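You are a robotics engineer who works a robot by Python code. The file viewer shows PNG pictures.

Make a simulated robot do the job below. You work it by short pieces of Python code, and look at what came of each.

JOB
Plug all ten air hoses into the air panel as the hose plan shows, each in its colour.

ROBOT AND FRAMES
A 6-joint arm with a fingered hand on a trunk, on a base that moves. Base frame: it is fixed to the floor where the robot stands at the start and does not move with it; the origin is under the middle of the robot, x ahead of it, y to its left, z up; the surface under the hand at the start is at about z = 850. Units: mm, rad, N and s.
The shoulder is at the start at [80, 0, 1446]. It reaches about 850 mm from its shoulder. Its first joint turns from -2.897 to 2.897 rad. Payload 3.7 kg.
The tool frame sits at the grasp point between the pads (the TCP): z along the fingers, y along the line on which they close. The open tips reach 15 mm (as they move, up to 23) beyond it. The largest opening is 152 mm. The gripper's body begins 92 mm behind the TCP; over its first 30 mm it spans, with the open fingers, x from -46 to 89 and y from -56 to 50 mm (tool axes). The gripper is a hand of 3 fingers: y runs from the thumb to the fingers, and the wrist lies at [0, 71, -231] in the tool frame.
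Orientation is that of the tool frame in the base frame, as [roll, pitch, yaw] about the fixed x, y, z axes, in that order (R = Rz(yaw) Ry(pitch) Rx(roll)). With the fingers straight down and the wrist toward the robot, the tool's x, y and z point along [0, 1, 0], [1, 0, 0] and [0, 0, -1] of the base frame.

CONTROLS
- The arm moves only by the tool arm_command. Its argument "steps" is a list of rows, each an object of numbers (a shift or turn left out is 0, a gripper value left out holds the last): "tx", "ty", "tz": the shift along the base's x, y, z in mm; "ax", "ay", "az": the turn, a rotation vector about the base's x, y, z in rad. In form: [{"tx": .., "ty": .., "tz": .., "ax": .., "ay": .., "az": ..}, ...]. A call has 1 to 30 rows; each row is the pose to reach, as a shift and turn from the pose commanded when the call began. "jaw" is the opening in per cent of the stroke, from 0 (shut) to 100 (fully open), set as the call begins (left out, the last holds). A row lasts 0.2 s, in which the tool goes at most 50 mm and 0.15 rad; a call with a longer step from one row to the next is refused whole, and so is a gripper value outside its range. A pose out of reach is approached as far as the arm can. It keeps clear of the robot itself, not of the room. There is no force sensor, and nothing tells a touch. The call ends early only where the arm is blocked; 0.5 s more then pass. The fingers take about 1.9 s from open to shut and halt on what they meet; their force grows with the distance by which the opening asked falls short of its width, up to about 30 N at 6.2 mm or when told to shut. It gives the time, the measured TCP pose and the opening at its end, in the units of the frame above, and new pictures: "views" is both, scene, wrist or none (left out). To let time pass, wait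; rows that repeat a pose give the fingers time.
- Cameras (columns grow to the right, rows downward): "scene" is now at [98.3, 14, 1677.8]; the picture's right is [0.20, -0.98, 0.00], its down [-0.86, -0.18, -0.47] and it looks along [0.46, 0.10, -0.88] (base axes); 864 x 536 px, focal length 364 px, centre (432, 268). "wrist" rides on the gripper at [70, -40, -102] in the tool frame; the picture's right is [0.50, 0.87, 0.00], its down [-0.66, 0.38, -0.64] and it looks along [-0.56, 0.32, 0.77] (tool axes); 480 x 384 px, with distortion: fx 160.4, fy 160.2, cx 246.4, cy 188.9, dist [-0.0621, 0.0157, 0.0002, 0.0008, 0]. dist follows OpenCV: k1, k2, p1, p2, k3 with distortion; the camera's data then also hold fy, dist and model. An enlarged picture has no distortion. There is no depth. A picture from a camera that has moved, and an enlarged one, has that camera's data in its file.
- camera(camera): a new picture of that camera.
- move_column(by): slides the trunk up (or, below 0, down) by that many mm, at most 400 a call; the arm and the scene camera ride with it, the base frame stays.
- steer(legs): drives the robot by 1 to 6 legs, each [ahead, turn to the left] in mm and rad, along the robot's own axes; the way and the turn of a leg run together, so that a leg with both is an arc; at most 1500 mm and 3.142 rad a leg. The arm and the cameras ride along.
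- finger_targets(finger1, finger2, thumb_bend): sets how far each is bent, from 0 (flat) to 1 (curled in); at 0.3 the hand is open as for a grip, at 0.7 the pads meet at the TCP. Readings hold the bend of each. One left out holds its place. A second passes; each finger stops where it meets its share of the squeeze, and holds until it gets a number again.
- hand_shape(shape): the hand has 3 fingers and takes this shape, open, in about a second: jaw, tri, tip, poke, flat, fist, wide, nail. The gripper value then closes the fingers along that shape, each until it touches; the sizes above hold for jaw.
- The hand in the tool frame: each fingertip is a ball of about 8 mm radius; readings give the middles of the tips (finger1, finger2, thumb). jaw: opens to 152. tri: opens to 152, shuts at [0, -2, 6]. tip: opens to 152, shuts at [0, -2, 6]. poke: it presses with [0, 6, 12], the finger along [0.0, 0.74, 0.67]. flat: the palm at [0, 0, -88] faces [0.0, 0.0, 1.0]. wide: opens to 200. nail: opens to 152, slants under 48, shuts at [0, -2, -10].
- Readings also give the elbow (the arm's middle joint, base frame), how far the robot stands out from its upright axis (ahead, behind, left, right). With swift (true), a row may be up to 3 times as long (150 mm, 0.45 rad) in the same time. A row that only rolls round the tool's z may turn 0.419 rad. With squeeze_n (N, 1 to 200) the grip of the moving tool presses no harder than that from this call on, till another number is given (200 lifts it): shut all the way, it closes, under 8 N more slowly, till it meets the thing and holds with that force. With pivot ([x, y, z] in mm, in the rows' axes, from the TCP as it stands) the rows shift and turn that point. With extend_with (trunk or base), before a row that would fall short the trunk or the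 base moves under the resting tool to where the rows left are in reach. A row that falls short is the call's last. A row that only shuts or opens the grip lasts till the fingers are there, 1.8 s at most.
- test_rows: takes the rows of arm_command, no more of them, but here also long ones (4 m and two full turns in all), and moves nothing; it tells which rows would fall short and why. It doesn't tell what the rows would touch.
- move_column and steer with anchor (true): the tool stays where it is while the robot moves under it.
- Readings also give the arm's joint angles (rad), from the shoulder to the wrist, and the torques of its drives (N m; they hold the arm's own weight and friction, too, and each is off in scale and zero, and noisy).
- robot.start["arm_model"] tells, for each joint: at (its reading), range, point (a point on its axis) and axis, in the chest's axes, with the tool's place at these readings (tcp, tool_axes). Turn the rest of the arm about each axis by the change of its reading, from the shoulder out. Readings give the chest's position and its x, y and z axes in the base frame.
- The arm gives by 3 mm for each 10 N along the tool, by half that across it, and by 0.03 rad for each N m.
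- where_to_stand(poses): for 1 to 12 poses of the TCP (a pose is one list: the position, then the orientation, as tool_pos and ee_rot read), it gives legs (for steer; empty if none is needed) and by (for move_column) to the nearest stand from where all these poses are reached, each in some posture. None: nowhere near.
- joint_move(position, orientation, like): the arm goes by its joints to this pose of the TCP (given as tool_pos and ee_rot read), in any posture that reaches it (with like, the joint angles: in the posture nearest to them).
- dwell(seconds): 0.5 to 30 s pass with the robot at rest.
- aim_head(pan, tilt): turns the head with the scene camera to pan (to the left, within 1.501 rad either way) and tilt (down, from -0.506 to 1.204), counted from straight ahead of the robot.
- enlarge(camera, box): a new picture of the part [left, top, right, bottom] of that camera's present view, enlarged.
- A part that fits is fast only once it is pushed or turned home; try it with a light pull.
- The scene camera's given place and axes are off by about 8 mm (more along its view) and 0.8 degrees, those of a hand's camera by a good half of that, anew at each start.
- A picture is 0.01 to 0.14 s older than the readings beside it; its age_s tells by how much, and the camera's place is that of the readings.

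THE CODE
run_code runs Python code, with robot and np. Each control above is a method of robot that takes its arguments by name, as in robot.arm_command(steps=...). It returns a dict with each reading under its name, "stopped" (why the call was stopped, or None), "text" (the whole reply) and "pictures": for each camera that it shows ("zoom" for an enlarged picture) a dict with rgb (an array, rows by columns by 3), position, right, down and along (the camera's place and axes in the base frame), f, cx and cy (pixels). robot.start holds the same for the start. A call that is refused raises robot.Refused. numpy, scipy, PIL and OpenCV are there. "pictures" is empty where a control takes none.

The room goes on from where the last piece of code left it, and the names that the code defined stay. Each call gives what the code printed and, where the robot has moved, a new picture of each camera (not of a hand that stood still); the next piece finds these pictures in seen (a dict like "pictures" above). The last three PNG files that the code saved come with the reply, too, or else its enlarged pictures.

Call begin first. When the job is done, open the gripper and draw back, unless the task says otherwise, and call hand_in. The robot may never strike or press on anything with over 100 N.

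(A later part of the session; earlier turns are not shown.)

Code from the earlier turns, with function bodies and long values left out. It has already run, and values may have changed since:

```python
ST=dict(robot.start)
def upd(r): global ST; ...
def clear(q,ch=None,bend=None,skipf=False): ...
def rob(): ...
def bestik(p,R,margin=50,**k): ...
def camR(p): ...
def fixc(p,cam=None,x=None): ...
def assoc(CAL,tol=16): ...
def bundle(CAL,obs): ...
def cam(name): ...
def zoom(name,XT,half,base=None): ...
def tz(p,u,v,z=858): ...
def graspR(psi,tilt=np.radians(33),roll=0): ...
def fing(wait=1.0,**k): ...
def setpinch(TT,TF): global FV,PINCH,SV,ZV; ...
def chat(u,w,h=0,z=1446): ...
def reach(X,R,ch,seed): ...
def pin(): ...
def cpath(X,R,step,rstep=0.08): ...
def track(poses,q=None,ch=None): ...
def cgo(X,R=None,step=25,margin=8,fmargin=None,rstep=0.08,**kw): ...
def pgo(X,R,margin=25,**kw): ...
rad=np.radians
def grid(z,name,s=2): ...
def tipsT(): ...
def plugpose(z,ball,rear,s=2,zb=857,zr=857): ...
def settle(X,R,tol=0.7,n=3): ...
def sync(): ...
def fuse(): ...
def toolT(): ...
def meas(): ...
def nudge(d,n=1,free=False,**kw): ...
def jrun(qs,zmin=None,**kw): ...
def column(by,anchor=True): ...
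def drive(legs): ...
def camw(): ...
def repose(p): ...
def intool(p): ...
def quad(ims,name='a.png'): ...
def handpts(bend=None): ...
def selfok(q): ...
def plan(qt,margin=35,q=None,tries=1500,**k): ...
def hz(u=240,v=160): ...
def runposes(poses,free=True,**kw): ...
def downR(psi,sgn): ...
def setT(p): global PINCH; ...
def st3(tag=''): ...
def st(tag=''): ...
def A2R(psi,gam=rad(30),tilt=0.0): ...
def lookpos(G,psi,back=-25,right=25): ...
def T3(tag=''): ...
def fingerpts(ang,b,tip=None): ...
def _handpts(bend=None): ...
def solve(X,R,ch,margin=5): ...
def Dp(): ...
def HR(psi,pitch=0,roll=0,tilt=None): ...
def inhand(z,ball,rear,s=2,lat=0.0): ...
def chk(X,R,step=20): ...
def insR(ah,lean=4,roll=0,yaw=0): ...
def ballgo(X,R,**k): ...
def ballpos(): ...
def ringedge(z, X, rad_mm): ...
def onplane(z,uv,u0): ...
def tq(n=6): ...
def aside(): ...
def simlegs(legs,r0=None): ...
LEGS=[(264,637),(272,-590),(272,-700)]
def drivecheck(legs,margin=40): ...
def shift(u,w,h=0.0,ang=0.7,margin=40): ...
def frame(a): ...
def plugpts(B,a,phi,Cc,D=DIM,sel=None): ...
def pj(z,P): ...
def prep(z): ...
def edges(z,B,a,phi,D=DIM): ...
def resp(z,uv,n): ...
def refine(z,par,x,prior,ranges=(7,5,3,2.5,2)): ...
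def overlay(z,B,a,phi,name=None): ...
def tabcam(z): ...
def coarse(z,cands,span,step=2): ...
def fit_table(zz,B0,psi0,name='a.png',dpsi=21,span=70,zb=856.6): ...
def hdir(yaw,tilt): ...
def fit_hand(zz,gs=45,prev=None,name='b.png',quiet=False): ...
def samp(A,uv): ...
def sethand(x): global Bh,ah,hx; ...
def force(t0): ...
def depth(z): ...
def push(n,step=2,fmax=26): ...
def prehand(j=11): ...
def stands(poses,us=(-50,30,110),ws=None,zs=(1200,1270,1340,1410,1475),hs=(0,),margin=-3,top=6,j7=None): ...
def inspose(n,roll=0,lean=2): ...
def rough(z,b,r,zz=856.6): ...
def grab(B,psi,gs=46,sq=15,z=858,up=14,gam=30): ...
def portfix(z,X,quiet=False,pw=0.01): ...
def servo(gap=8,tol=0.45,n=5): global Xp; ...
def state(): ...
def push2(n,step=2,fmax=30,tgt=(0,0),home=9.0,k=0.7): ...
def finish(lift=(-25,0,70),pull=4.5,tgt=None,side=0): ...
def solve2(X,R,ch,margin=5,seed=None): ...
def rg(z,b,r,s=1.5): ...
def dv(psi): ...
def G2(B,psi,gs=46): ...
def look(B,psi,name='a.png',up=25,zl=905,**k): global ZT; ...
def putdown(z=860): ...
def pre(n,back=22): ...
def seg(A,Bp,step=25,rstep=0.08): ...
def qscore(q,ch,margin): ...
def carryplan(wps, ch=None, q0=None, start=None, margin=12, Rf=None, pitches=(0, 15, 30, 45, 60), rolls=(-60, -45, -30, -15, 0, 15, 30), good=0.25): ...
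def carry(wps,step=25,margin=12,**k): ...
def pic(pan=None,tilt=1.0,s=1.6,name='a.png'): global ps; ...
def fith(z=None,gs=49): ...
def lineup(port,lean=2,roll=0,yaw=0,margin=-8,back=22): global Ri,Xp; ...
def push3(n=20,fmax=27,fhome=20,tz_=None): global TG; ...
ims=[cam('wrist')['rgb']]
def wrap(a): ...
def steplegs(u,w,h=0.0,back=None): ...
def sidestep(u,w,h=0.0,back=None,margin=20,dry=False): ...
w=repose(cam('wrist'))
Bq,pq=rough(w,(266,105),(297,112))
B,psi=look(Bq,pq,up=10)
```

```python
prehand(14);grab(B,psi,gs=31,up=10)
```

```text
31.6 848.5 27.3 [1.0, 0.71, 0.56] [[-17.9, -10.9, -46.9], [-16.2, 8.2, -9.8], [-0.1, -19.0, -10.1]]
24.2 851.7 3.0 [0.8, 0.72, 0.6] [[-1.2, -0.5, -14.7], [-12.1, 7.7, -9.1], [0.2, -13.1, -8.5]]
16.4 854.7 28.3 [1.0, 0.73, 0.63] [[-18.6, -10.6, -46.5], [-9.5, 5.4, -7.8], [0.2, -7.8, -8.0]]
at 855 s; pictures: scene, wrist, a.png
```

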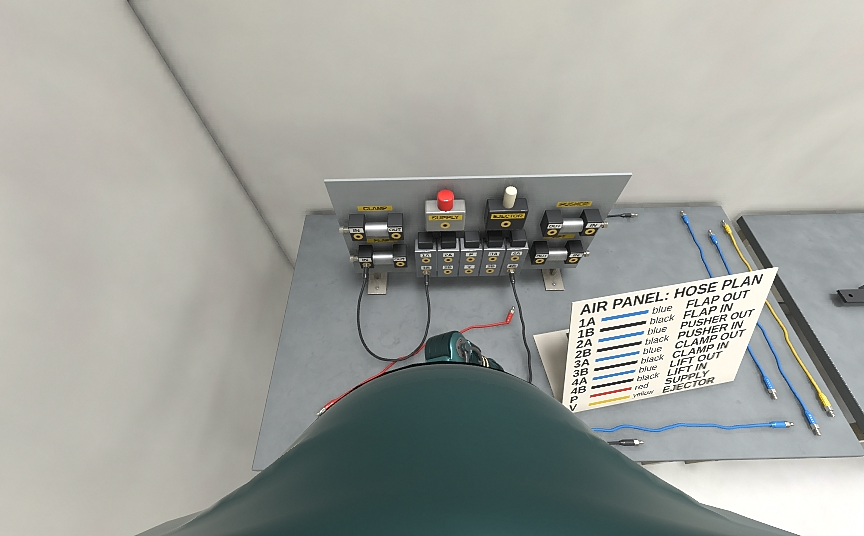

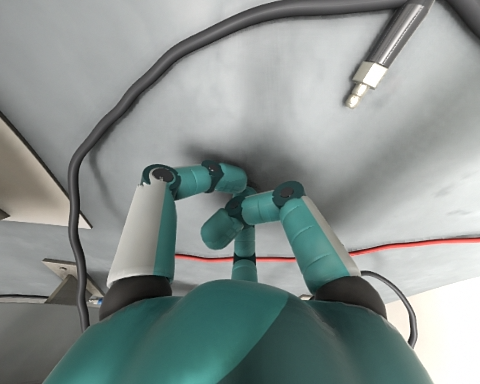

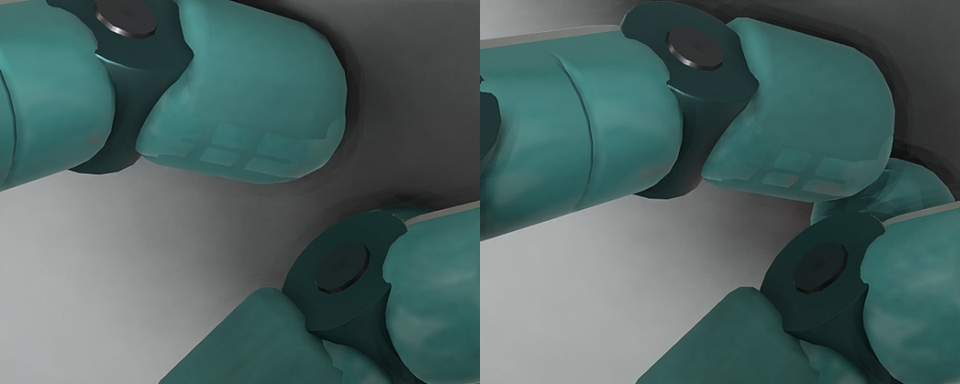

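```python
nudge([0,0,30],3);prehand();carry([([370,260,990],0,None,None)]);w=repose(cam('wrist'));grid(w,'a.png',2)
```

```text
28.5 859.4 27.3 [1.0, 0.71, 0.58] [[-19.1, -11.4, -46.9], [-14.5, 8.3, -10.1], [0.5, -15.9, -9.7]]
[([370.0, 260.0, 990.0], 0, 0, -30, 0.19)] [-0.54 -0.2   0.    1.96 -1.21 -1.81 -1.96]
at 862 s; pictures: scene, wrist, a.png
```

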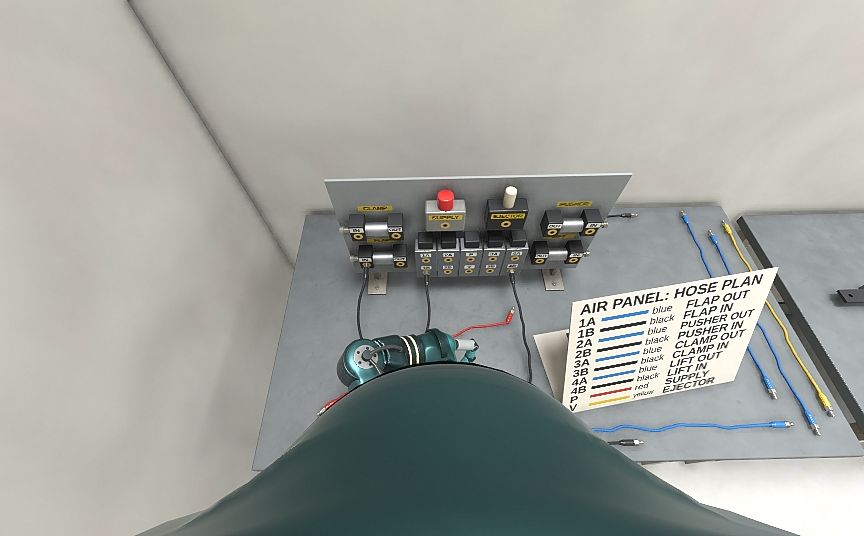

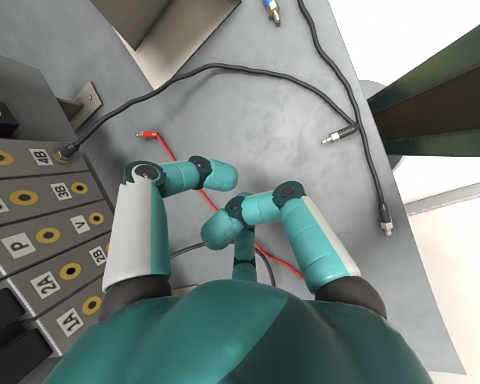

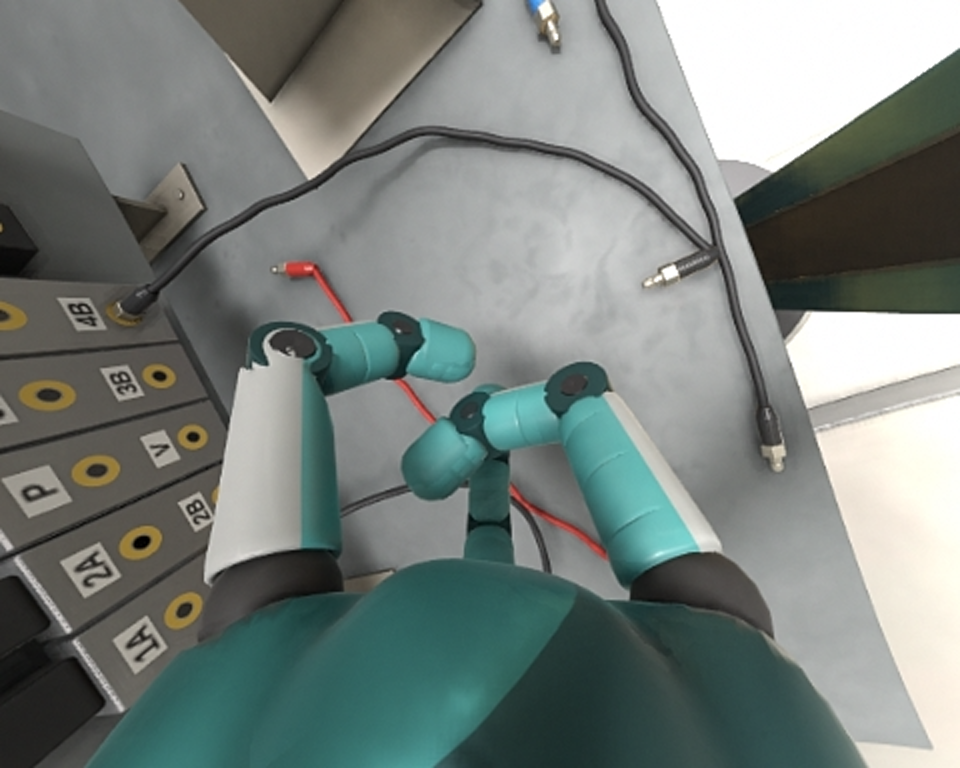

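```python
Bq,pq=rough(w,(648/2,285/2),(718/2,252/2))
o=stands([(G2(Bq,pq,31),A2R(pq)),(G2(Bq,pq,31)+[30,25,50],A2R(pq)),([320,300,858],A2R(rad(80)))],us=(-160,-110,-60,-10),ws=(50,120,190),zs=(1400,1475),j7=-1,top=10)
```

```text
rough [274.4 257.  856.6] 1.2 47.2
(0.23, -110, 50, 0, 1475, array([-0.86,  0.18,  0.  ,  1.26, -0.66, -1.67, -1.25]))
(0.22, -160, 50, 0, 1475, array([-0.76,  0.3 ,  0.  ,  1.09, -0.68, -1.57, -1.29]))
(0.16, -60, 120, 0, 1475, array([-0.83, -0.08,  0.  ,  1.58, -0.67, -1.7 , -1.31]))
(0.13, -60, 50, 0, 1475, array([-0.98,  0.09,  0.  ,  1.39, -0.64, -1.77, -1.17]))
(0.11, -160, 50, 0, 1400, array([-0.76,  0.26,  0.  ,  1.44, -0.7 , -1.81, -1.49]))
(0.09, -10, 120, 0, 1475, array([-0.99, -0.17,  0.  ,  1.67, -0.64, -1.79, -1.18]))
(0.05, -110, 120, 0, 1475, array([-0.71,  0.03,  0.  ,  1.46, -0.69, -1.61, -1.39]))
(0.03, -160, 190, 0, 1475, array([-0.42,  0.04,  0.  ,  1.44, -0.7 , -1.43, -1.61]))
(0.03, -10, 50, 0, 1475, array([-1.12,  0.01,  0.  ,  1.48, -0.6 , -1.86, -1.06]))
(0.01, -110, 50, 0, 1400, array([-0.86,  0.16,  0.  ,  1.58, -0.7 , -1.9 , -1.44]))
at 862 s; pictures: none, as the robot has not moved
```

```python
carry([([370,230,960],0,0,0)]);sidestep(-100,55);prehand(14);B,psi=look(Bq,pq,up=10)
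```

```text
Traceback (most recent call last):
  File "code149", line 1, in <module>
    carry([([370,230,960],0,0,0)]);sidestep(-100,55);prehand(14);B,psi=look(Bq,pq,up=10)
    ~~~~~^^^^^^^^^^^^^^^^^^^^^^^^^
  File "code133", line 28, in carry
    pl=carryplan(wps,margin=margin,**k);A=pin();poses=[]
  File "code133", line 24, in carryplan
    assert new,('no way to',X,ps)
           ^^^
AssertionError: ('no way to', array([370., 230., 960.]), 0)
at 862 s; pictures: none, as the robot has not moved
```

```python
carry([([420,230,1000],0,0,None),([415,200,990],0,0,0)]);sidestep(-100,55);prehand(14);B,psi=look(Bq,pq,up=10)
```

```text
[([420.0, 230.0, 1000.0], 0, np.int64(0), -15, 0.32), ([415.0, 200.0, 990.0], 0, np.int64(0), np.int64(0), 0.38)] [ 0.17 -0.12  0.    2.12 -0.51 -1.51 -2.37]
rob [-98.53  58.13  -0.03] hand [420. 184. 990.] None
31.8 891.4 27.2 [1.0, 0.71, 0.56] [[-19.1, -11.5, -47.5], [-15.7, 8.6, -9.7], [0.0, -19.0, -9.5]]
table fit [276.6 256.1 856.5] psi 0.2 pitch 2.2 score 65
at 894 s; pictures: scene, wrist, a.png
```

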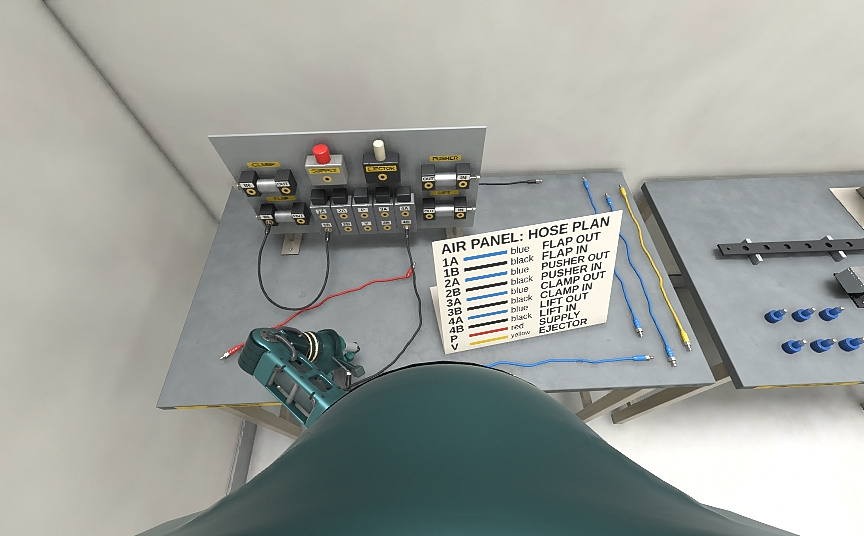

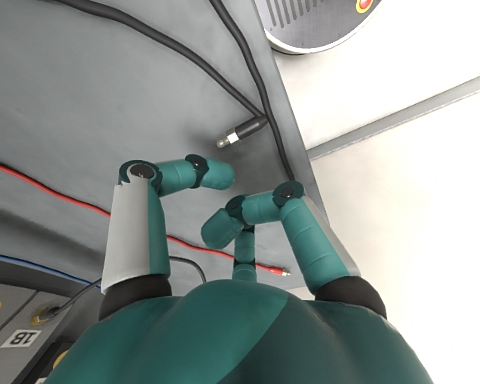

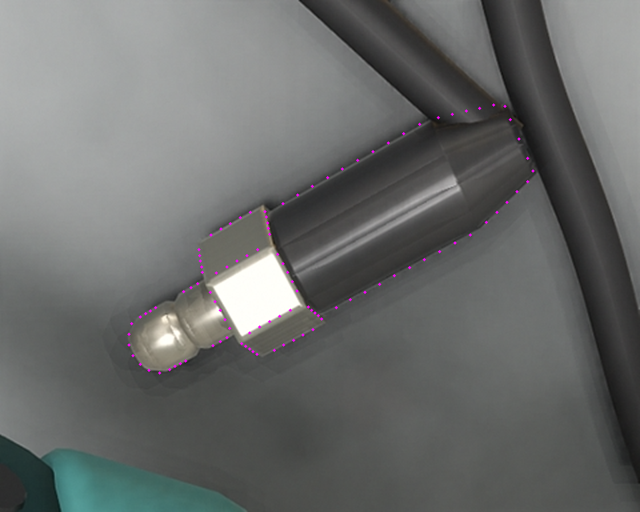

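```python
grab(B,psi,gs=29,up=10)
```

```text
26.1 897.9 7.3 [0.84, 0.72, 0.59] [[-6.7, -4.3, -20.4], [-13.1, 8.2, -10.9], [0.7, -13.9, -9.6]]
23.8 901.5 23.5 [0.99, 0.72, 0.95] [[-18.9, -11.8, -44.9], [-13.2, 7.4, -11.0], [0.5, -12.0, -11.9]]
at 902 s; pictures: scene, wrist, a.png
```

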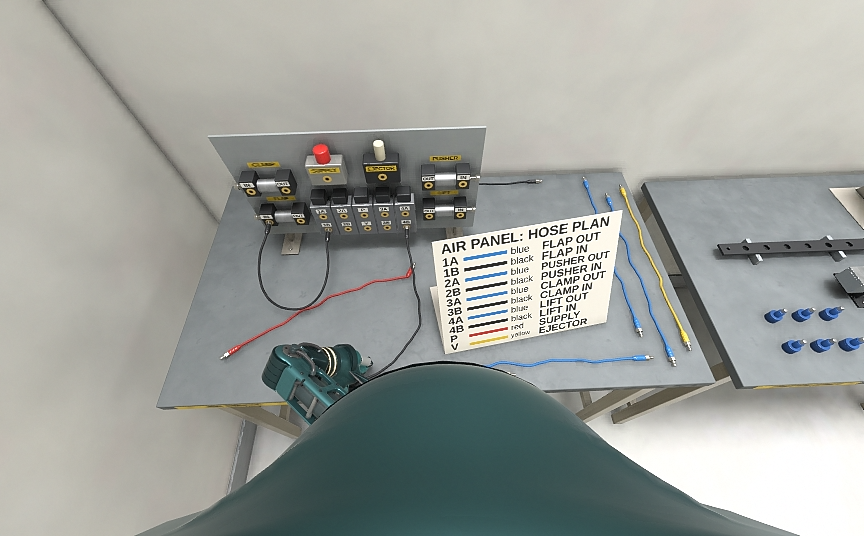

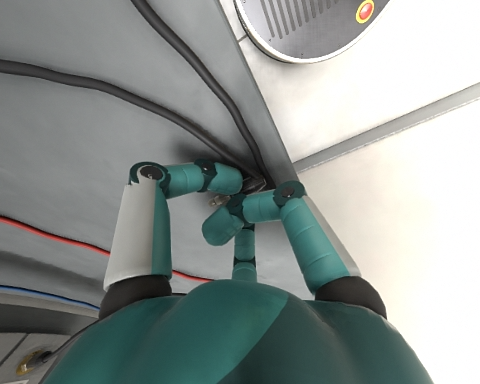

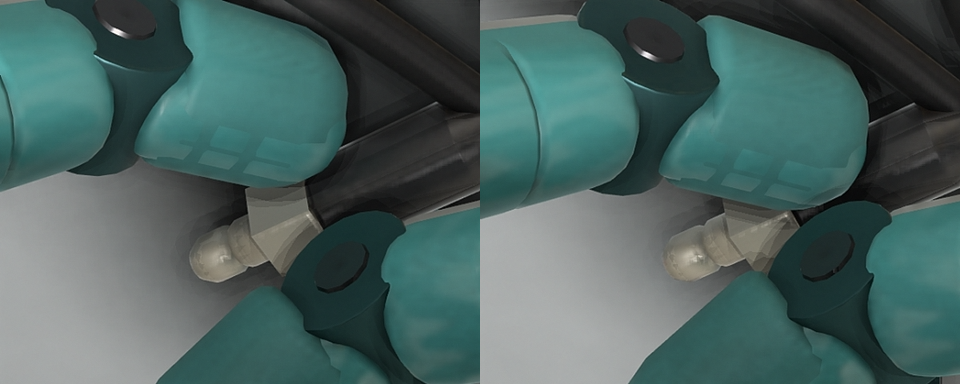

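```python
cgo([290,275,872],A2R(rad(30)),fmargin=0);cgo([325,310,870],A2R(rad(75)),fmargin=0);T3(Dp());w=repose(cam('wrist'));grid(w,'a.png',2)
```

```text
23.8 905.8 23.5 [0.99, 0.72, 0.95] [[-18.9, -10.7, -45.2], [-13.2, 7.4, -11.0], [0.5, -12.0, -11.9]]
at 906 s; pictures: scene, wrist, a.png
```

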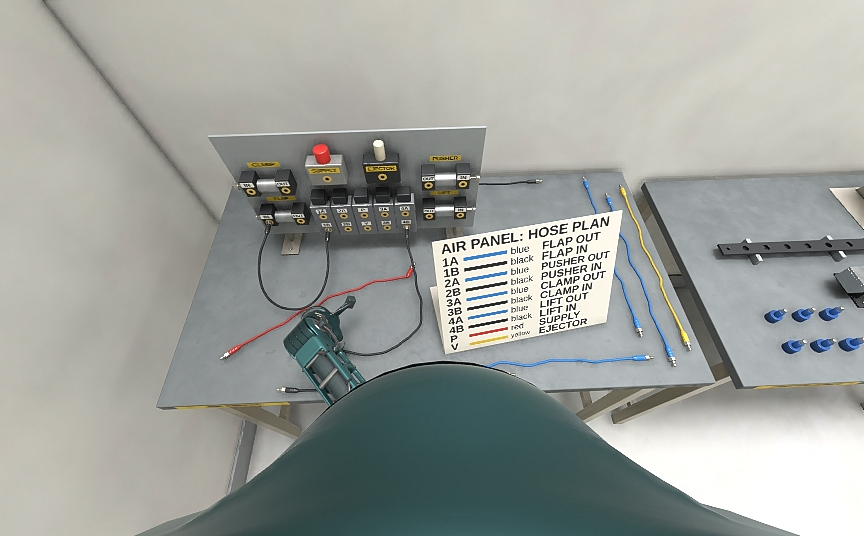

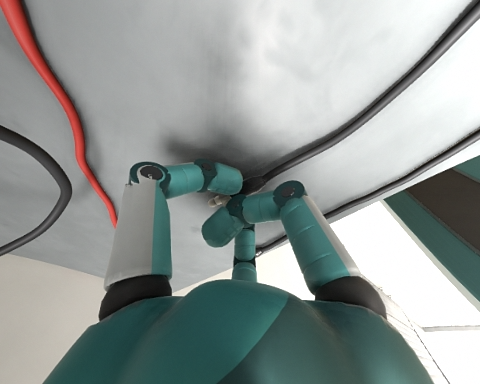

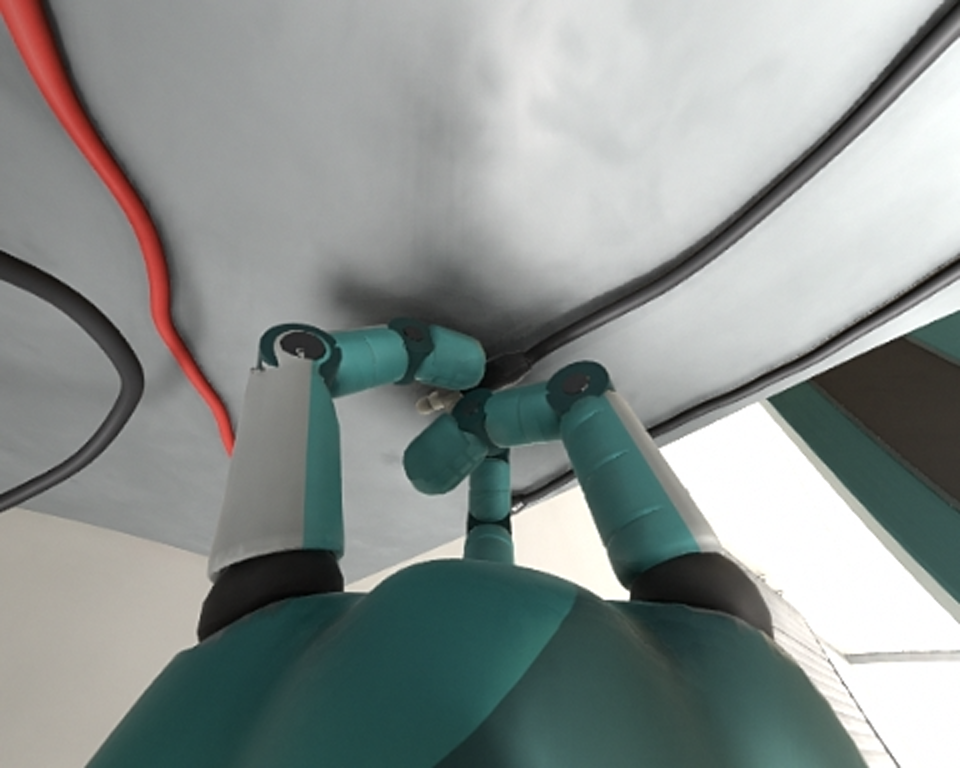

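```python
X,R=pin();nudge([0,0,858-X[2]],4);ims=[hz(228,188)['rgb']]
upd(robot.arm_command(steps=[{}]*3,jaw=13,squeeze_n=15));T3(Dp());ims.append(hz(228,188)['rgb'])
d=dv(rad(75));nudge(-14*d,4);z=hz(218,192);ims.append(z['rgb']);quad(ims);x,s=fit_hand(z,gs=44)
```

```text
32.7 908.8 21.3 [0.73, 0.7, 0.57] [[13.3, 8.4, -13.4], [-17.5, 10.2, -9.1], [-0.7, -17.8, -9.9]]
hand fit [-43.9 -17.8  -2.8] yaw 21.3 tilt 9.2 gs 38.7 off [0.1 0.2 1. ] score 19
at 910 s; pictures: scene, wrist, a.png, b.png
```

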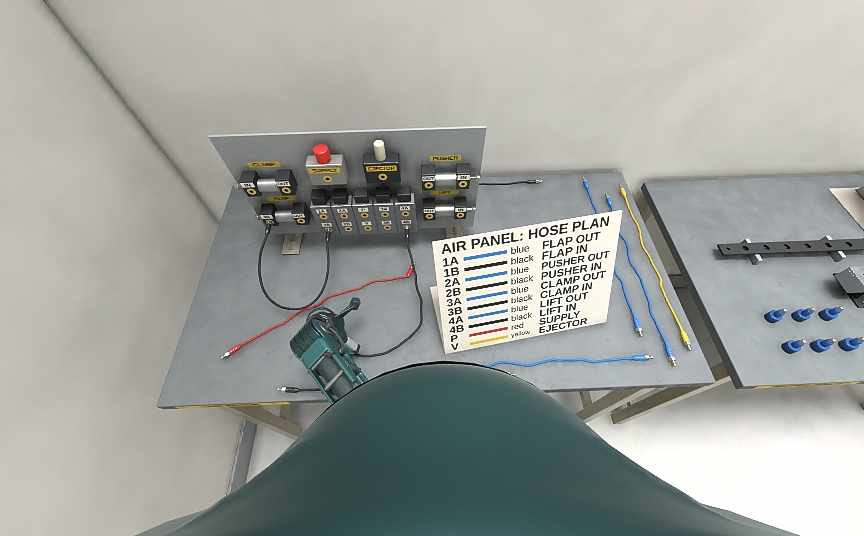

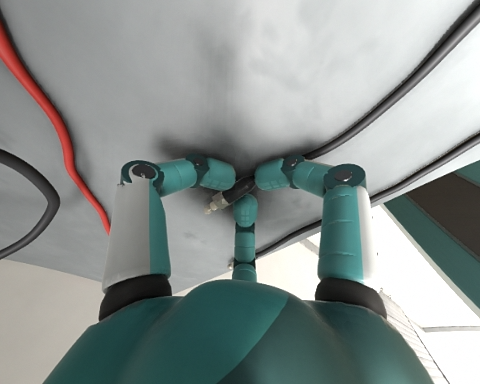

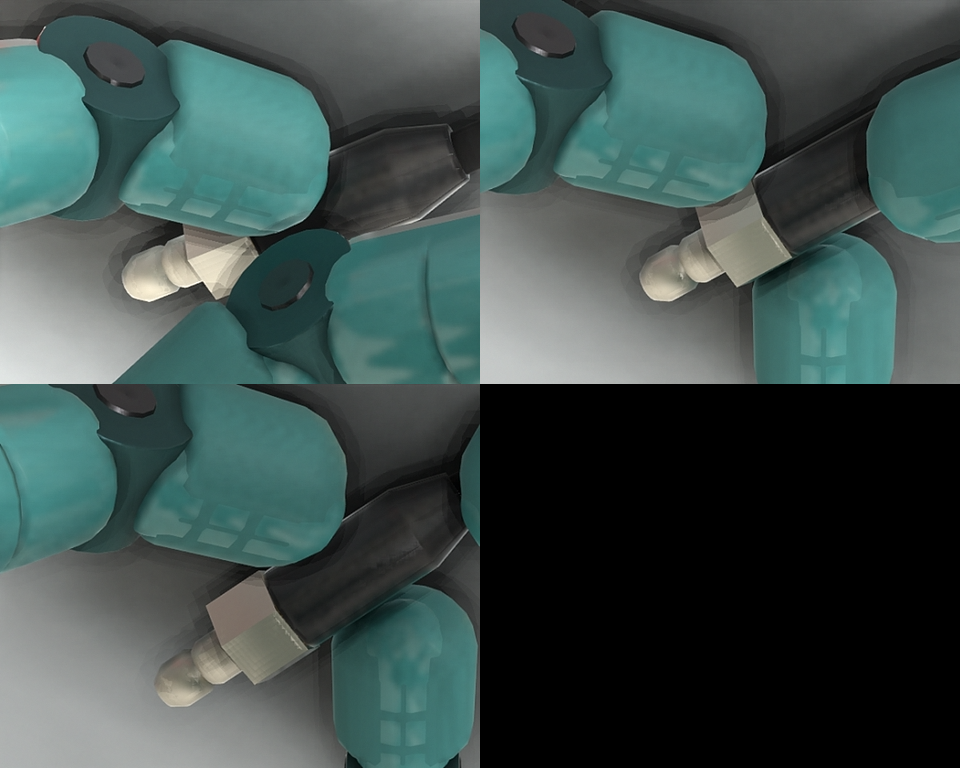

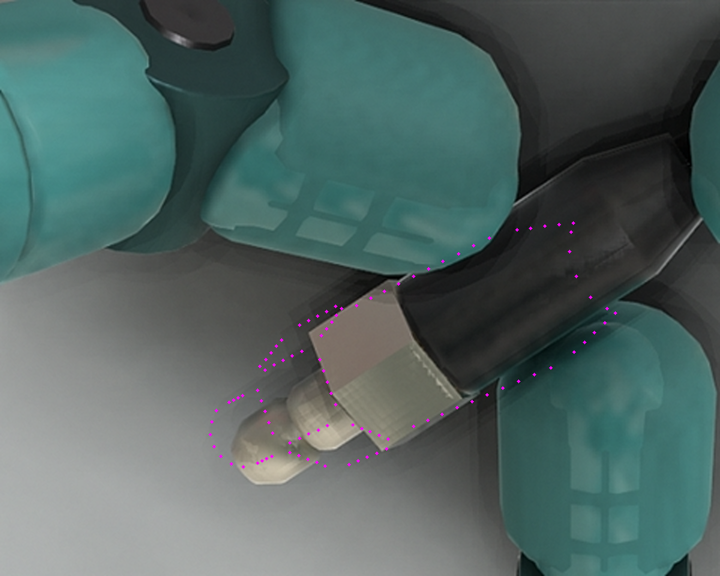

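```python
def tabfit(ballpx,rearpx,z,name='a.png'):
    Bq,pq=rough(z,ballpx,rearpx);B,psi=fit_table(z,Bq,pq,name,span=25);X,R=pin();d=dv(psi);l=np.array([-d[1],d[0],0])
    f=R@(-np.array([np.cos(rad(30)),np.sin(rad(30)),0]));print('gs',((B-X)@d).round(1),'lat',((B-X)@l).round(1),'hand psi',np.degrees(np.arctan2(f[1],f[0])).round(1));return B,psi
B,psi=tabfit((180,297),(455,112),z)
```

```text
rough [325.5 331.3 856.6] 86.2 52.8
table fit [325.1 327.9 856.7] psi 83.2 pitch 4.6 score 35
gs 31.6 lat 0.1 hand psi 75.0
at 910 s; pictures: a.png
```

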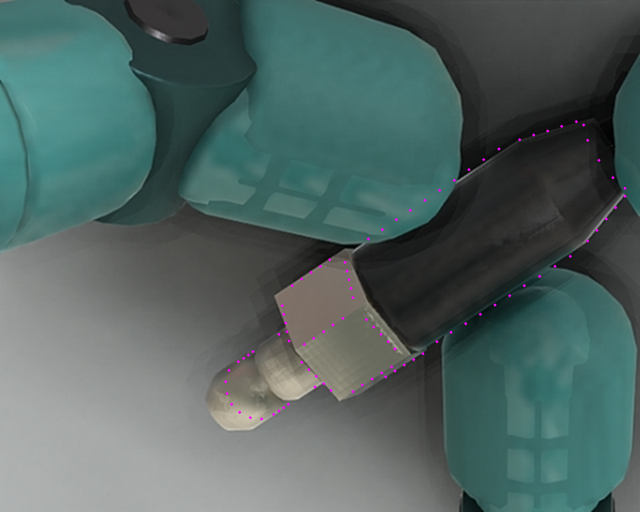

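```python
upd(robot.arm_command(steps=[{}]*3,jaw=17,squeeze_n=15));T3(Dp());ims=[hz(218,192)['rgb']]
d=dv(psi);nudge(-12*d,2);z=hz(218,192);ims.append(z['rgb']);quad(ims,'b.png');B,psi=fit_table(z,B,psi,span=40);X,R=pin();print('gs',(B-X)@dv(psi),'lat',(B-X)@dv(psi+np.pi/2))
```

```text
36.7 911.4 27.6 [0.67, 0.69, 0.55] [[21.3, 12.0, -10.0], [-19.5, 10.1, -9.6], [0.4, -20.7, -10.1]]
table fit [322.7 320.4 856.7] psi 84.8 pitch -0.0 score 21
gs 35.95158036324047 lat 0.5880775771452481
at 912 s; pictures: scene, wrist, b.png, a.png
```

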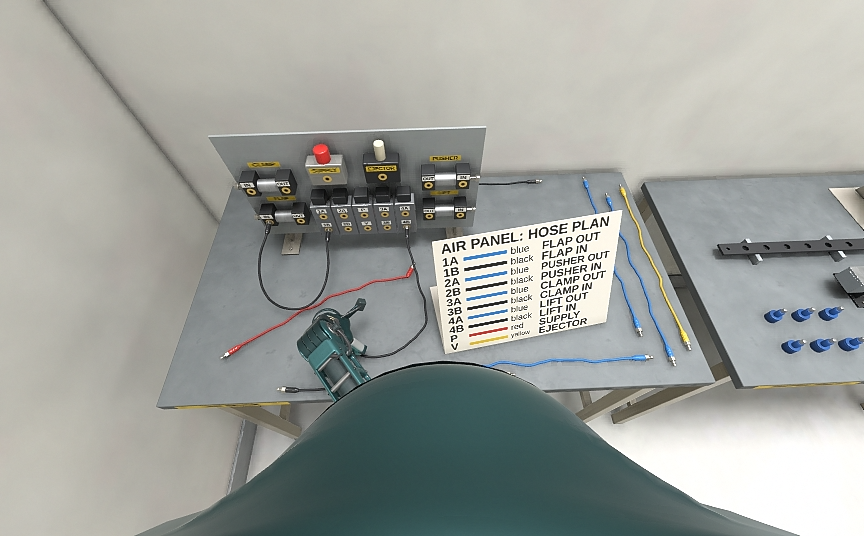

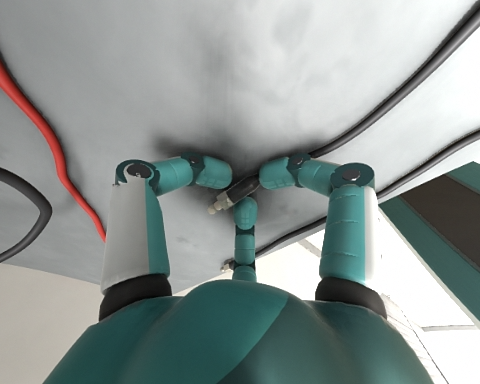

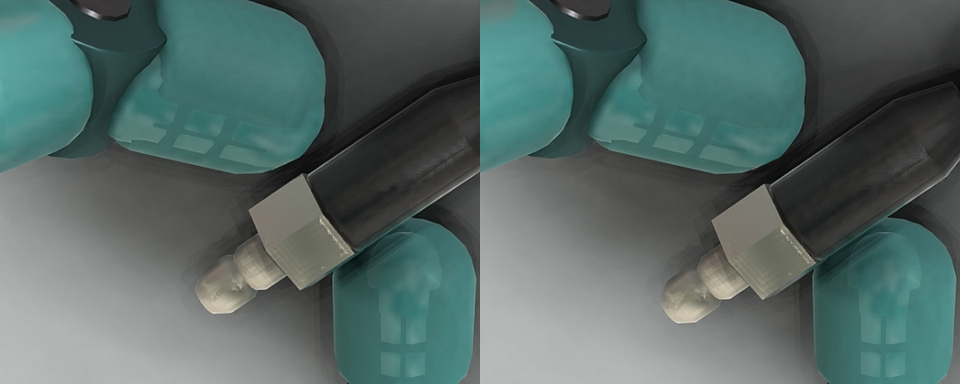

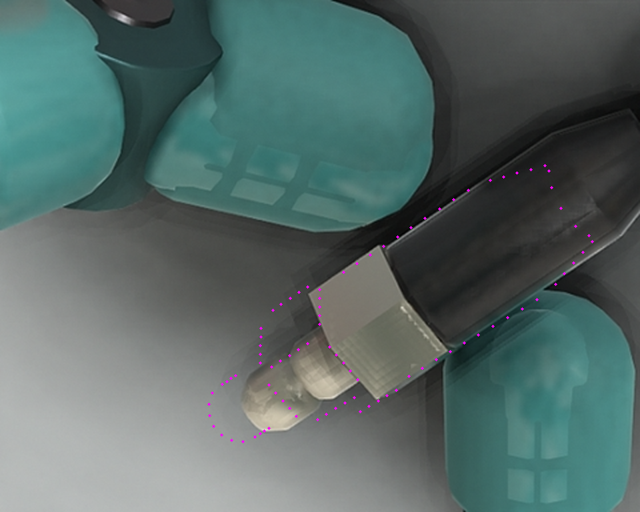

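```python
upd(robot.arm_command(steps=[{'tz':0.01}],jaw=0,squeeze_n=12));T3(Dp());nudge([0,0,8],2)
cgo([318,430,868],A2R(rad(98)),fmargin=0);T3(Dp());print(np.round(ST['joint angles'],2));w=repose(cam('wrist'));grid(w,'a.png',2)
```

```text
23.1 913.5 14.1 [0.74, 0.73, 0.59] [[11.1, 7.2, -12.3], [-11.6, 7.0, -11.1], [0.0, -13.0, -10.3]]
23.8 916.0 11.7 [0.74, 0.73, 0.6] [[10.6, 5.6, -11.8], [-12.9, 7.0, -10.1], [0.0, -13.0, -10.3]]
[-0.88  0.44  0.    0.91 -0.2  -0.67 -2.83]
at 916 s; pictures: scene, wrist, a.png
```

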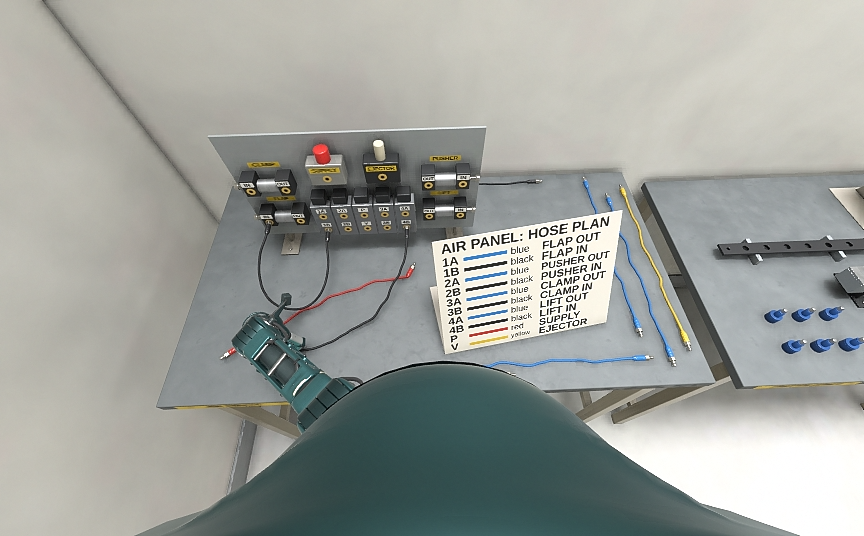

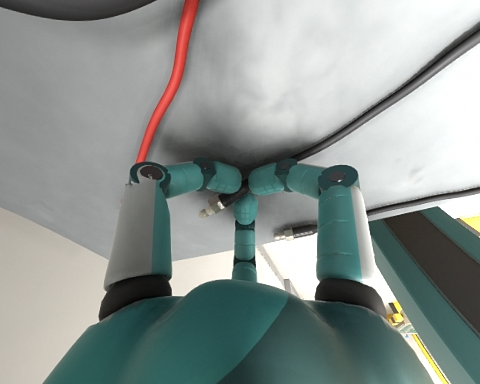

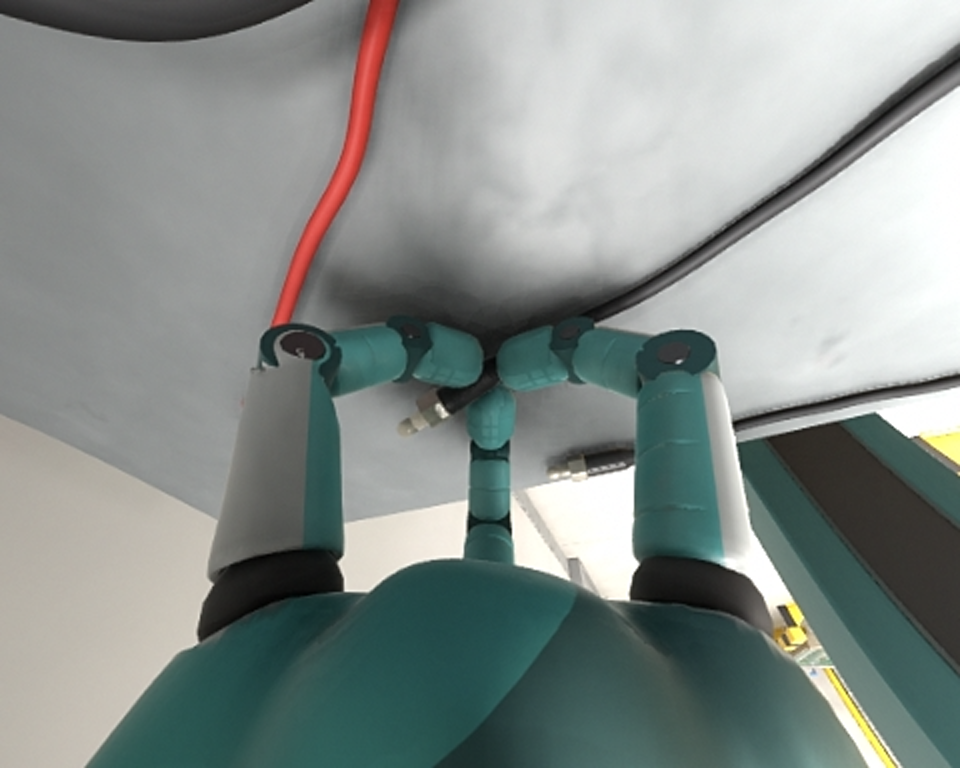

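```python
z=hz(218,192);z2=repose(zoom('wrist',[225,330,856],70));z3=repose(zoom('wrist',[225,150,856],70));quad([z['rgb'],z2['rgb'],z3['rgb']])
for uv in ((277,236),(300,232),(372,216),(420,205),(470,194)): print(uv,tz(w,*uv,855).round())
print('edge',[tz(w,*uv,850).round() for uv in ((200,255),(260,244),(400,213),(470,198))])
x,s=fit_hand(z,gs=44)
```

```text
(277, 236) [229. 419. 855.]
(300, 232) [227. 393. 855.]
(372, 216) [226. 316. 855.]
(420, 205) [226. 271. 855.]
(470, 194) [226. 231. 855.]
edge [array([213., 536., 850.]), array([211., 446., 850.]), array([212., 283., 850.]), array([212., 221., 850.])]
hand fit [-34.7 -18.1 -15.2] yaw 24.0 tilt -7.9 gs 32.3 off [ 1.  -2.1 -0.5] score 37
at 916 s; pictures: a.png, b.png
```

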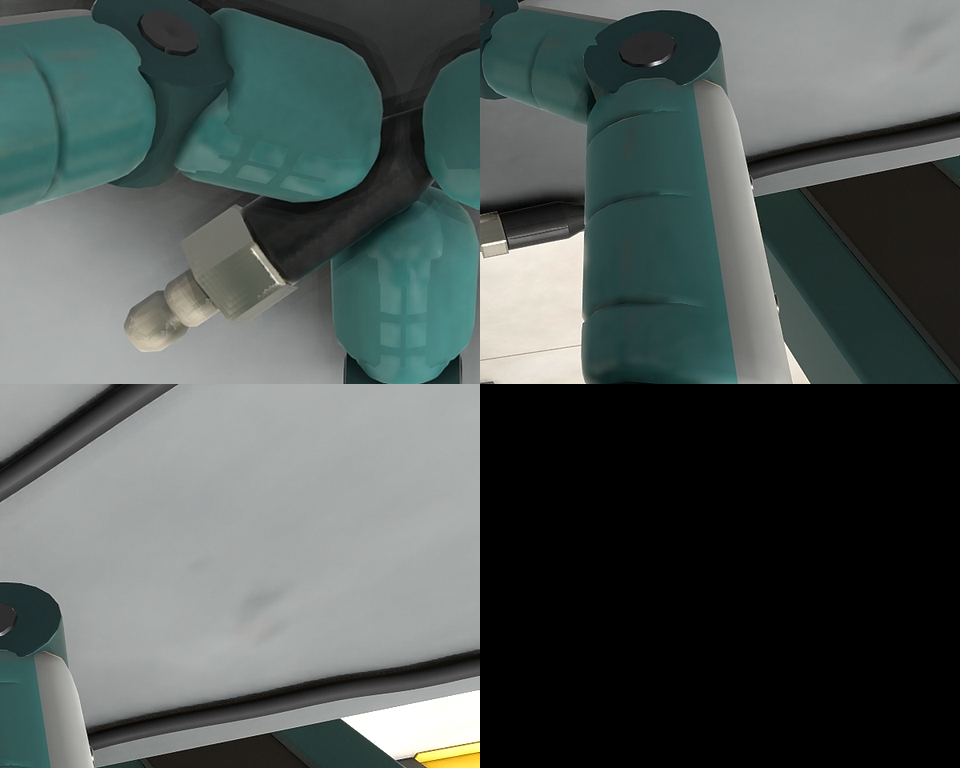

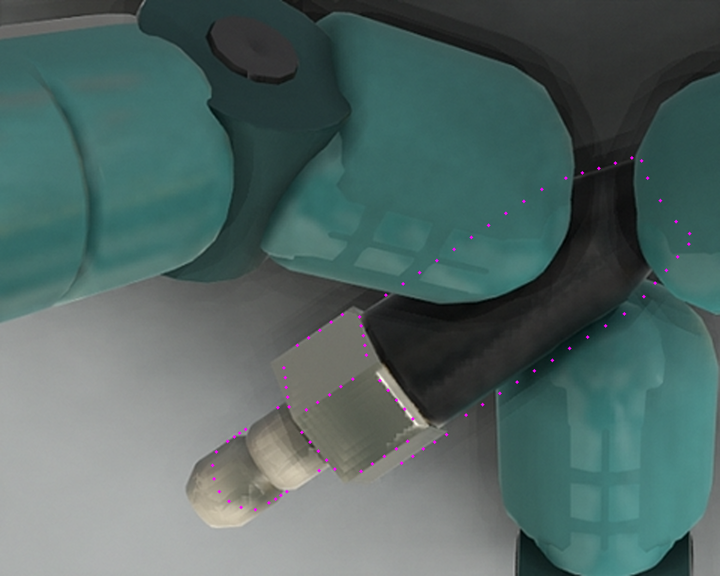

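```python
X,R=pin();nudge([0,0,858-X[2]],4)
upd(robot.arm_command(steps=[{}]*3,jaw=16,squeeze_n=15));T3(Dp());ims=[hz(218,192)['rgb']]
d=dv(rad(98));nudge(-12*d+1.0*dv(rad(188)),2);z=hz(218,192);ims.append(z['rgb']);quad(ims,'b.png')
```

```text
35.2 919.0 24.8 [0.7, 0.7, 0.55] [[17.1, 10.5, -10.8], [-18.1, 10.0, -10.3], [-0.5, -20.5, -9.5]]
at 920 s; pictures: scene, wrist, b.png
```

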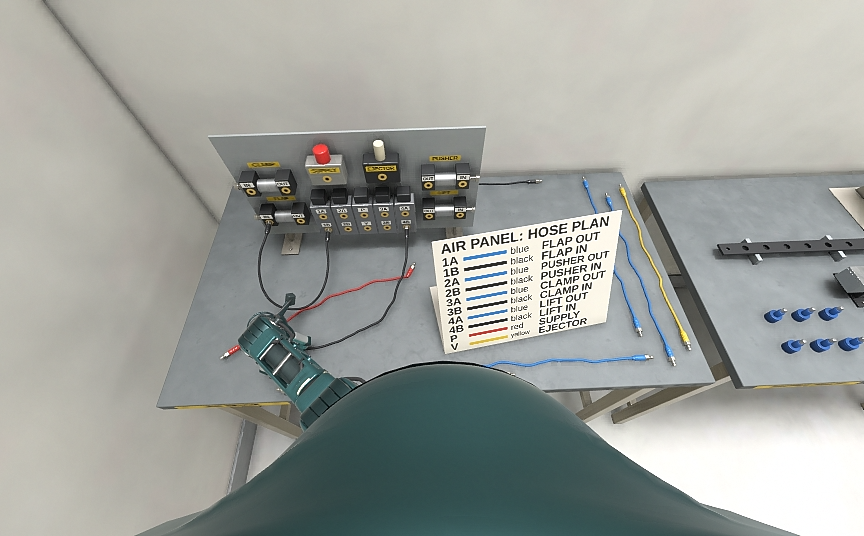

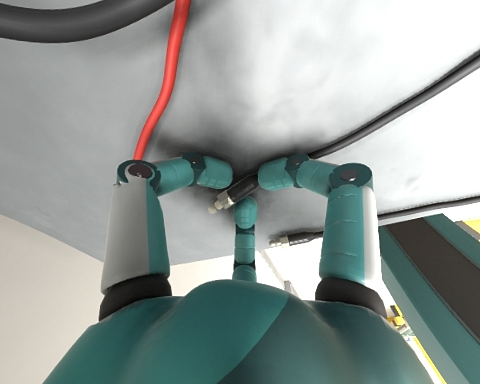

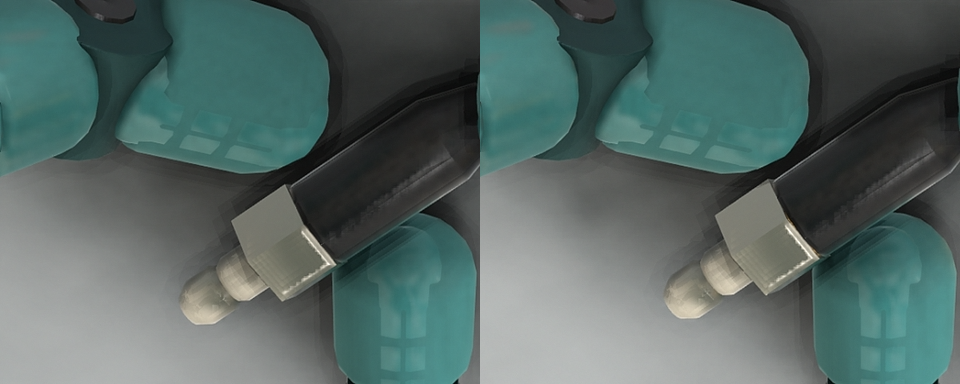

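```python
nudge([0,0,2]);fing(finger1=1.0,wait=1);fing(finger1=1.0,wait=0.5);T3(Dp());z=hz(218,192);quad([z['rgb'],cam('wrist')['rgb']],'b.png')
```

```text
36.5 924.1 26.0 [0.98, 0.7, 0.55] [[-18.2, -9.9, -44.8], [-18.1, 10.0, -10.3], [0.0, -21.7, -9.8]]
at 924 s; pictures: scene, wrist, b.png
```

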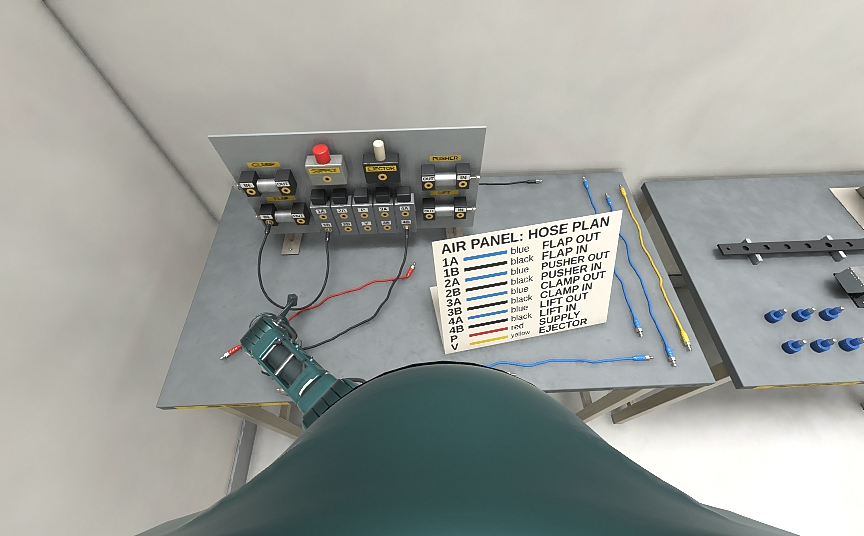

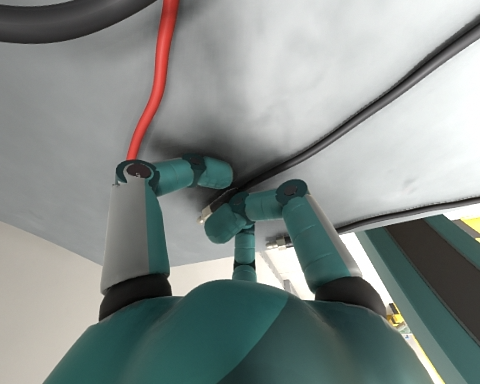

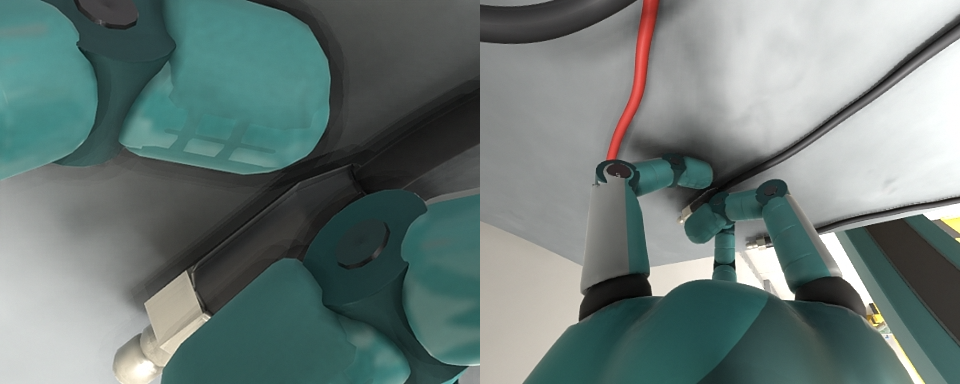

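```python
Bq,pq=rough(z,(138,358),(358,182));X,R=pin();print('gs',(Bq-X)@dv(pq),'lat',(Bq-X)@dv(pq+np.pi/2))
G=G2(Bq,pq,44.5);G[2]=857.3;print(G-X)
def close(sq=15,up=14):
    ims=[hz(218,192)['rgb']]
    upd(robot.arm_command(steps=[{'tz':0.01}],jaw=0,squeeze_n=sq));T3(Dp());upd(robot.finger_targets(finger1=1.0));nudge([0,0,up],2)
    for i in range(4):
        fing(finger1=1.0,wait=0)
        if ST['bend'][0]>0.98: break
    T3(Dp());ims.append(hz(218,192)['rgb']);quad(ims)
nudge(G-X,2);close();x,s=fit_hand(hz(218,192),gs=49)
```

```text
rough [296.7 466.6 856.6] 114.0 53.0
gs 53.54541950891701 lat -0.018756464732279068
[-3.666  8.269 -2.7  ]
26.6 925.6 4.2 [0.82, 0.71, 0.61] [[-3.1, -2.2, -18.5], [-15.3, 9.4, -9.1], [-0.3, -12.6, -8.0]]
23.5 929.4 25.8 [1.0, 0.72, 0.92] [[-17.9, -10.8, -47.5], [-13.8, 8.4, -10.0], [0.2, -10.5, -10.2]]
hand fit [-38.3 -17.   -6.1] yaw 18.6 tilt 9.2 gs 35.1 off [ 1.4 -4.9 -1.7] score 26
at 929 s; pictures: scene, wrist, a.png, b.png
```

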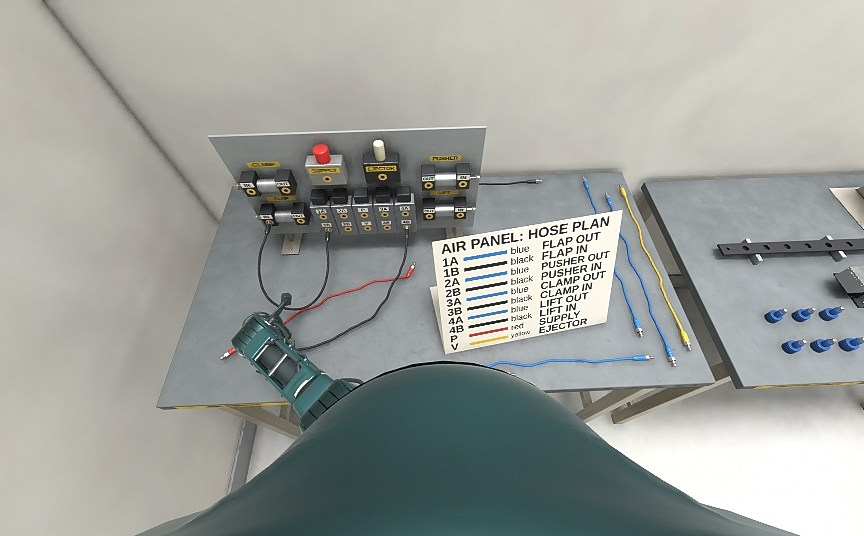

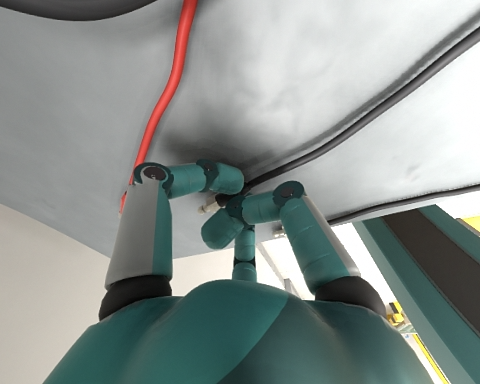

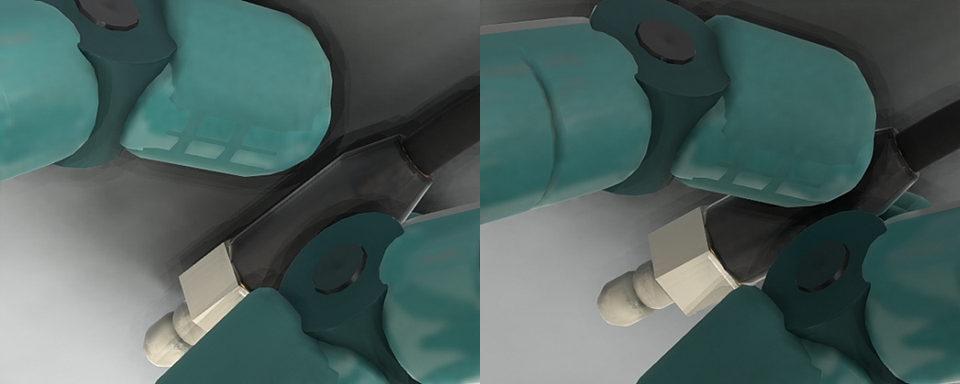

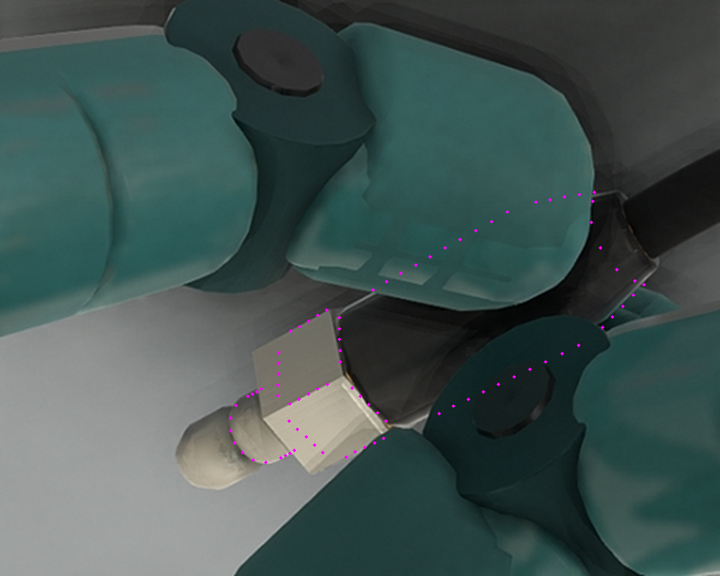

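```python
X,R=pin();nudge([0,0,859.5-X[2]],4)
upd(robot.arm_command(steps=[{}]*3,jaw=13,squeeze_n=15));fing(finger1=1.0,wait=1);fing(finger1=1.0,wait=0.5);T3(Dp());z=hz(218,192);grid(z,'b.png',1.5)
```

```text
32.0 936.2 27.6 [1.0, 0.71, 0.57] [[-18.7, -11.1, -47.5], [-16.2, 9.5, -9.5], [-0.2, -18.2, -10.1]]
at 936 s; pictures: scene, wrist, b.png
```

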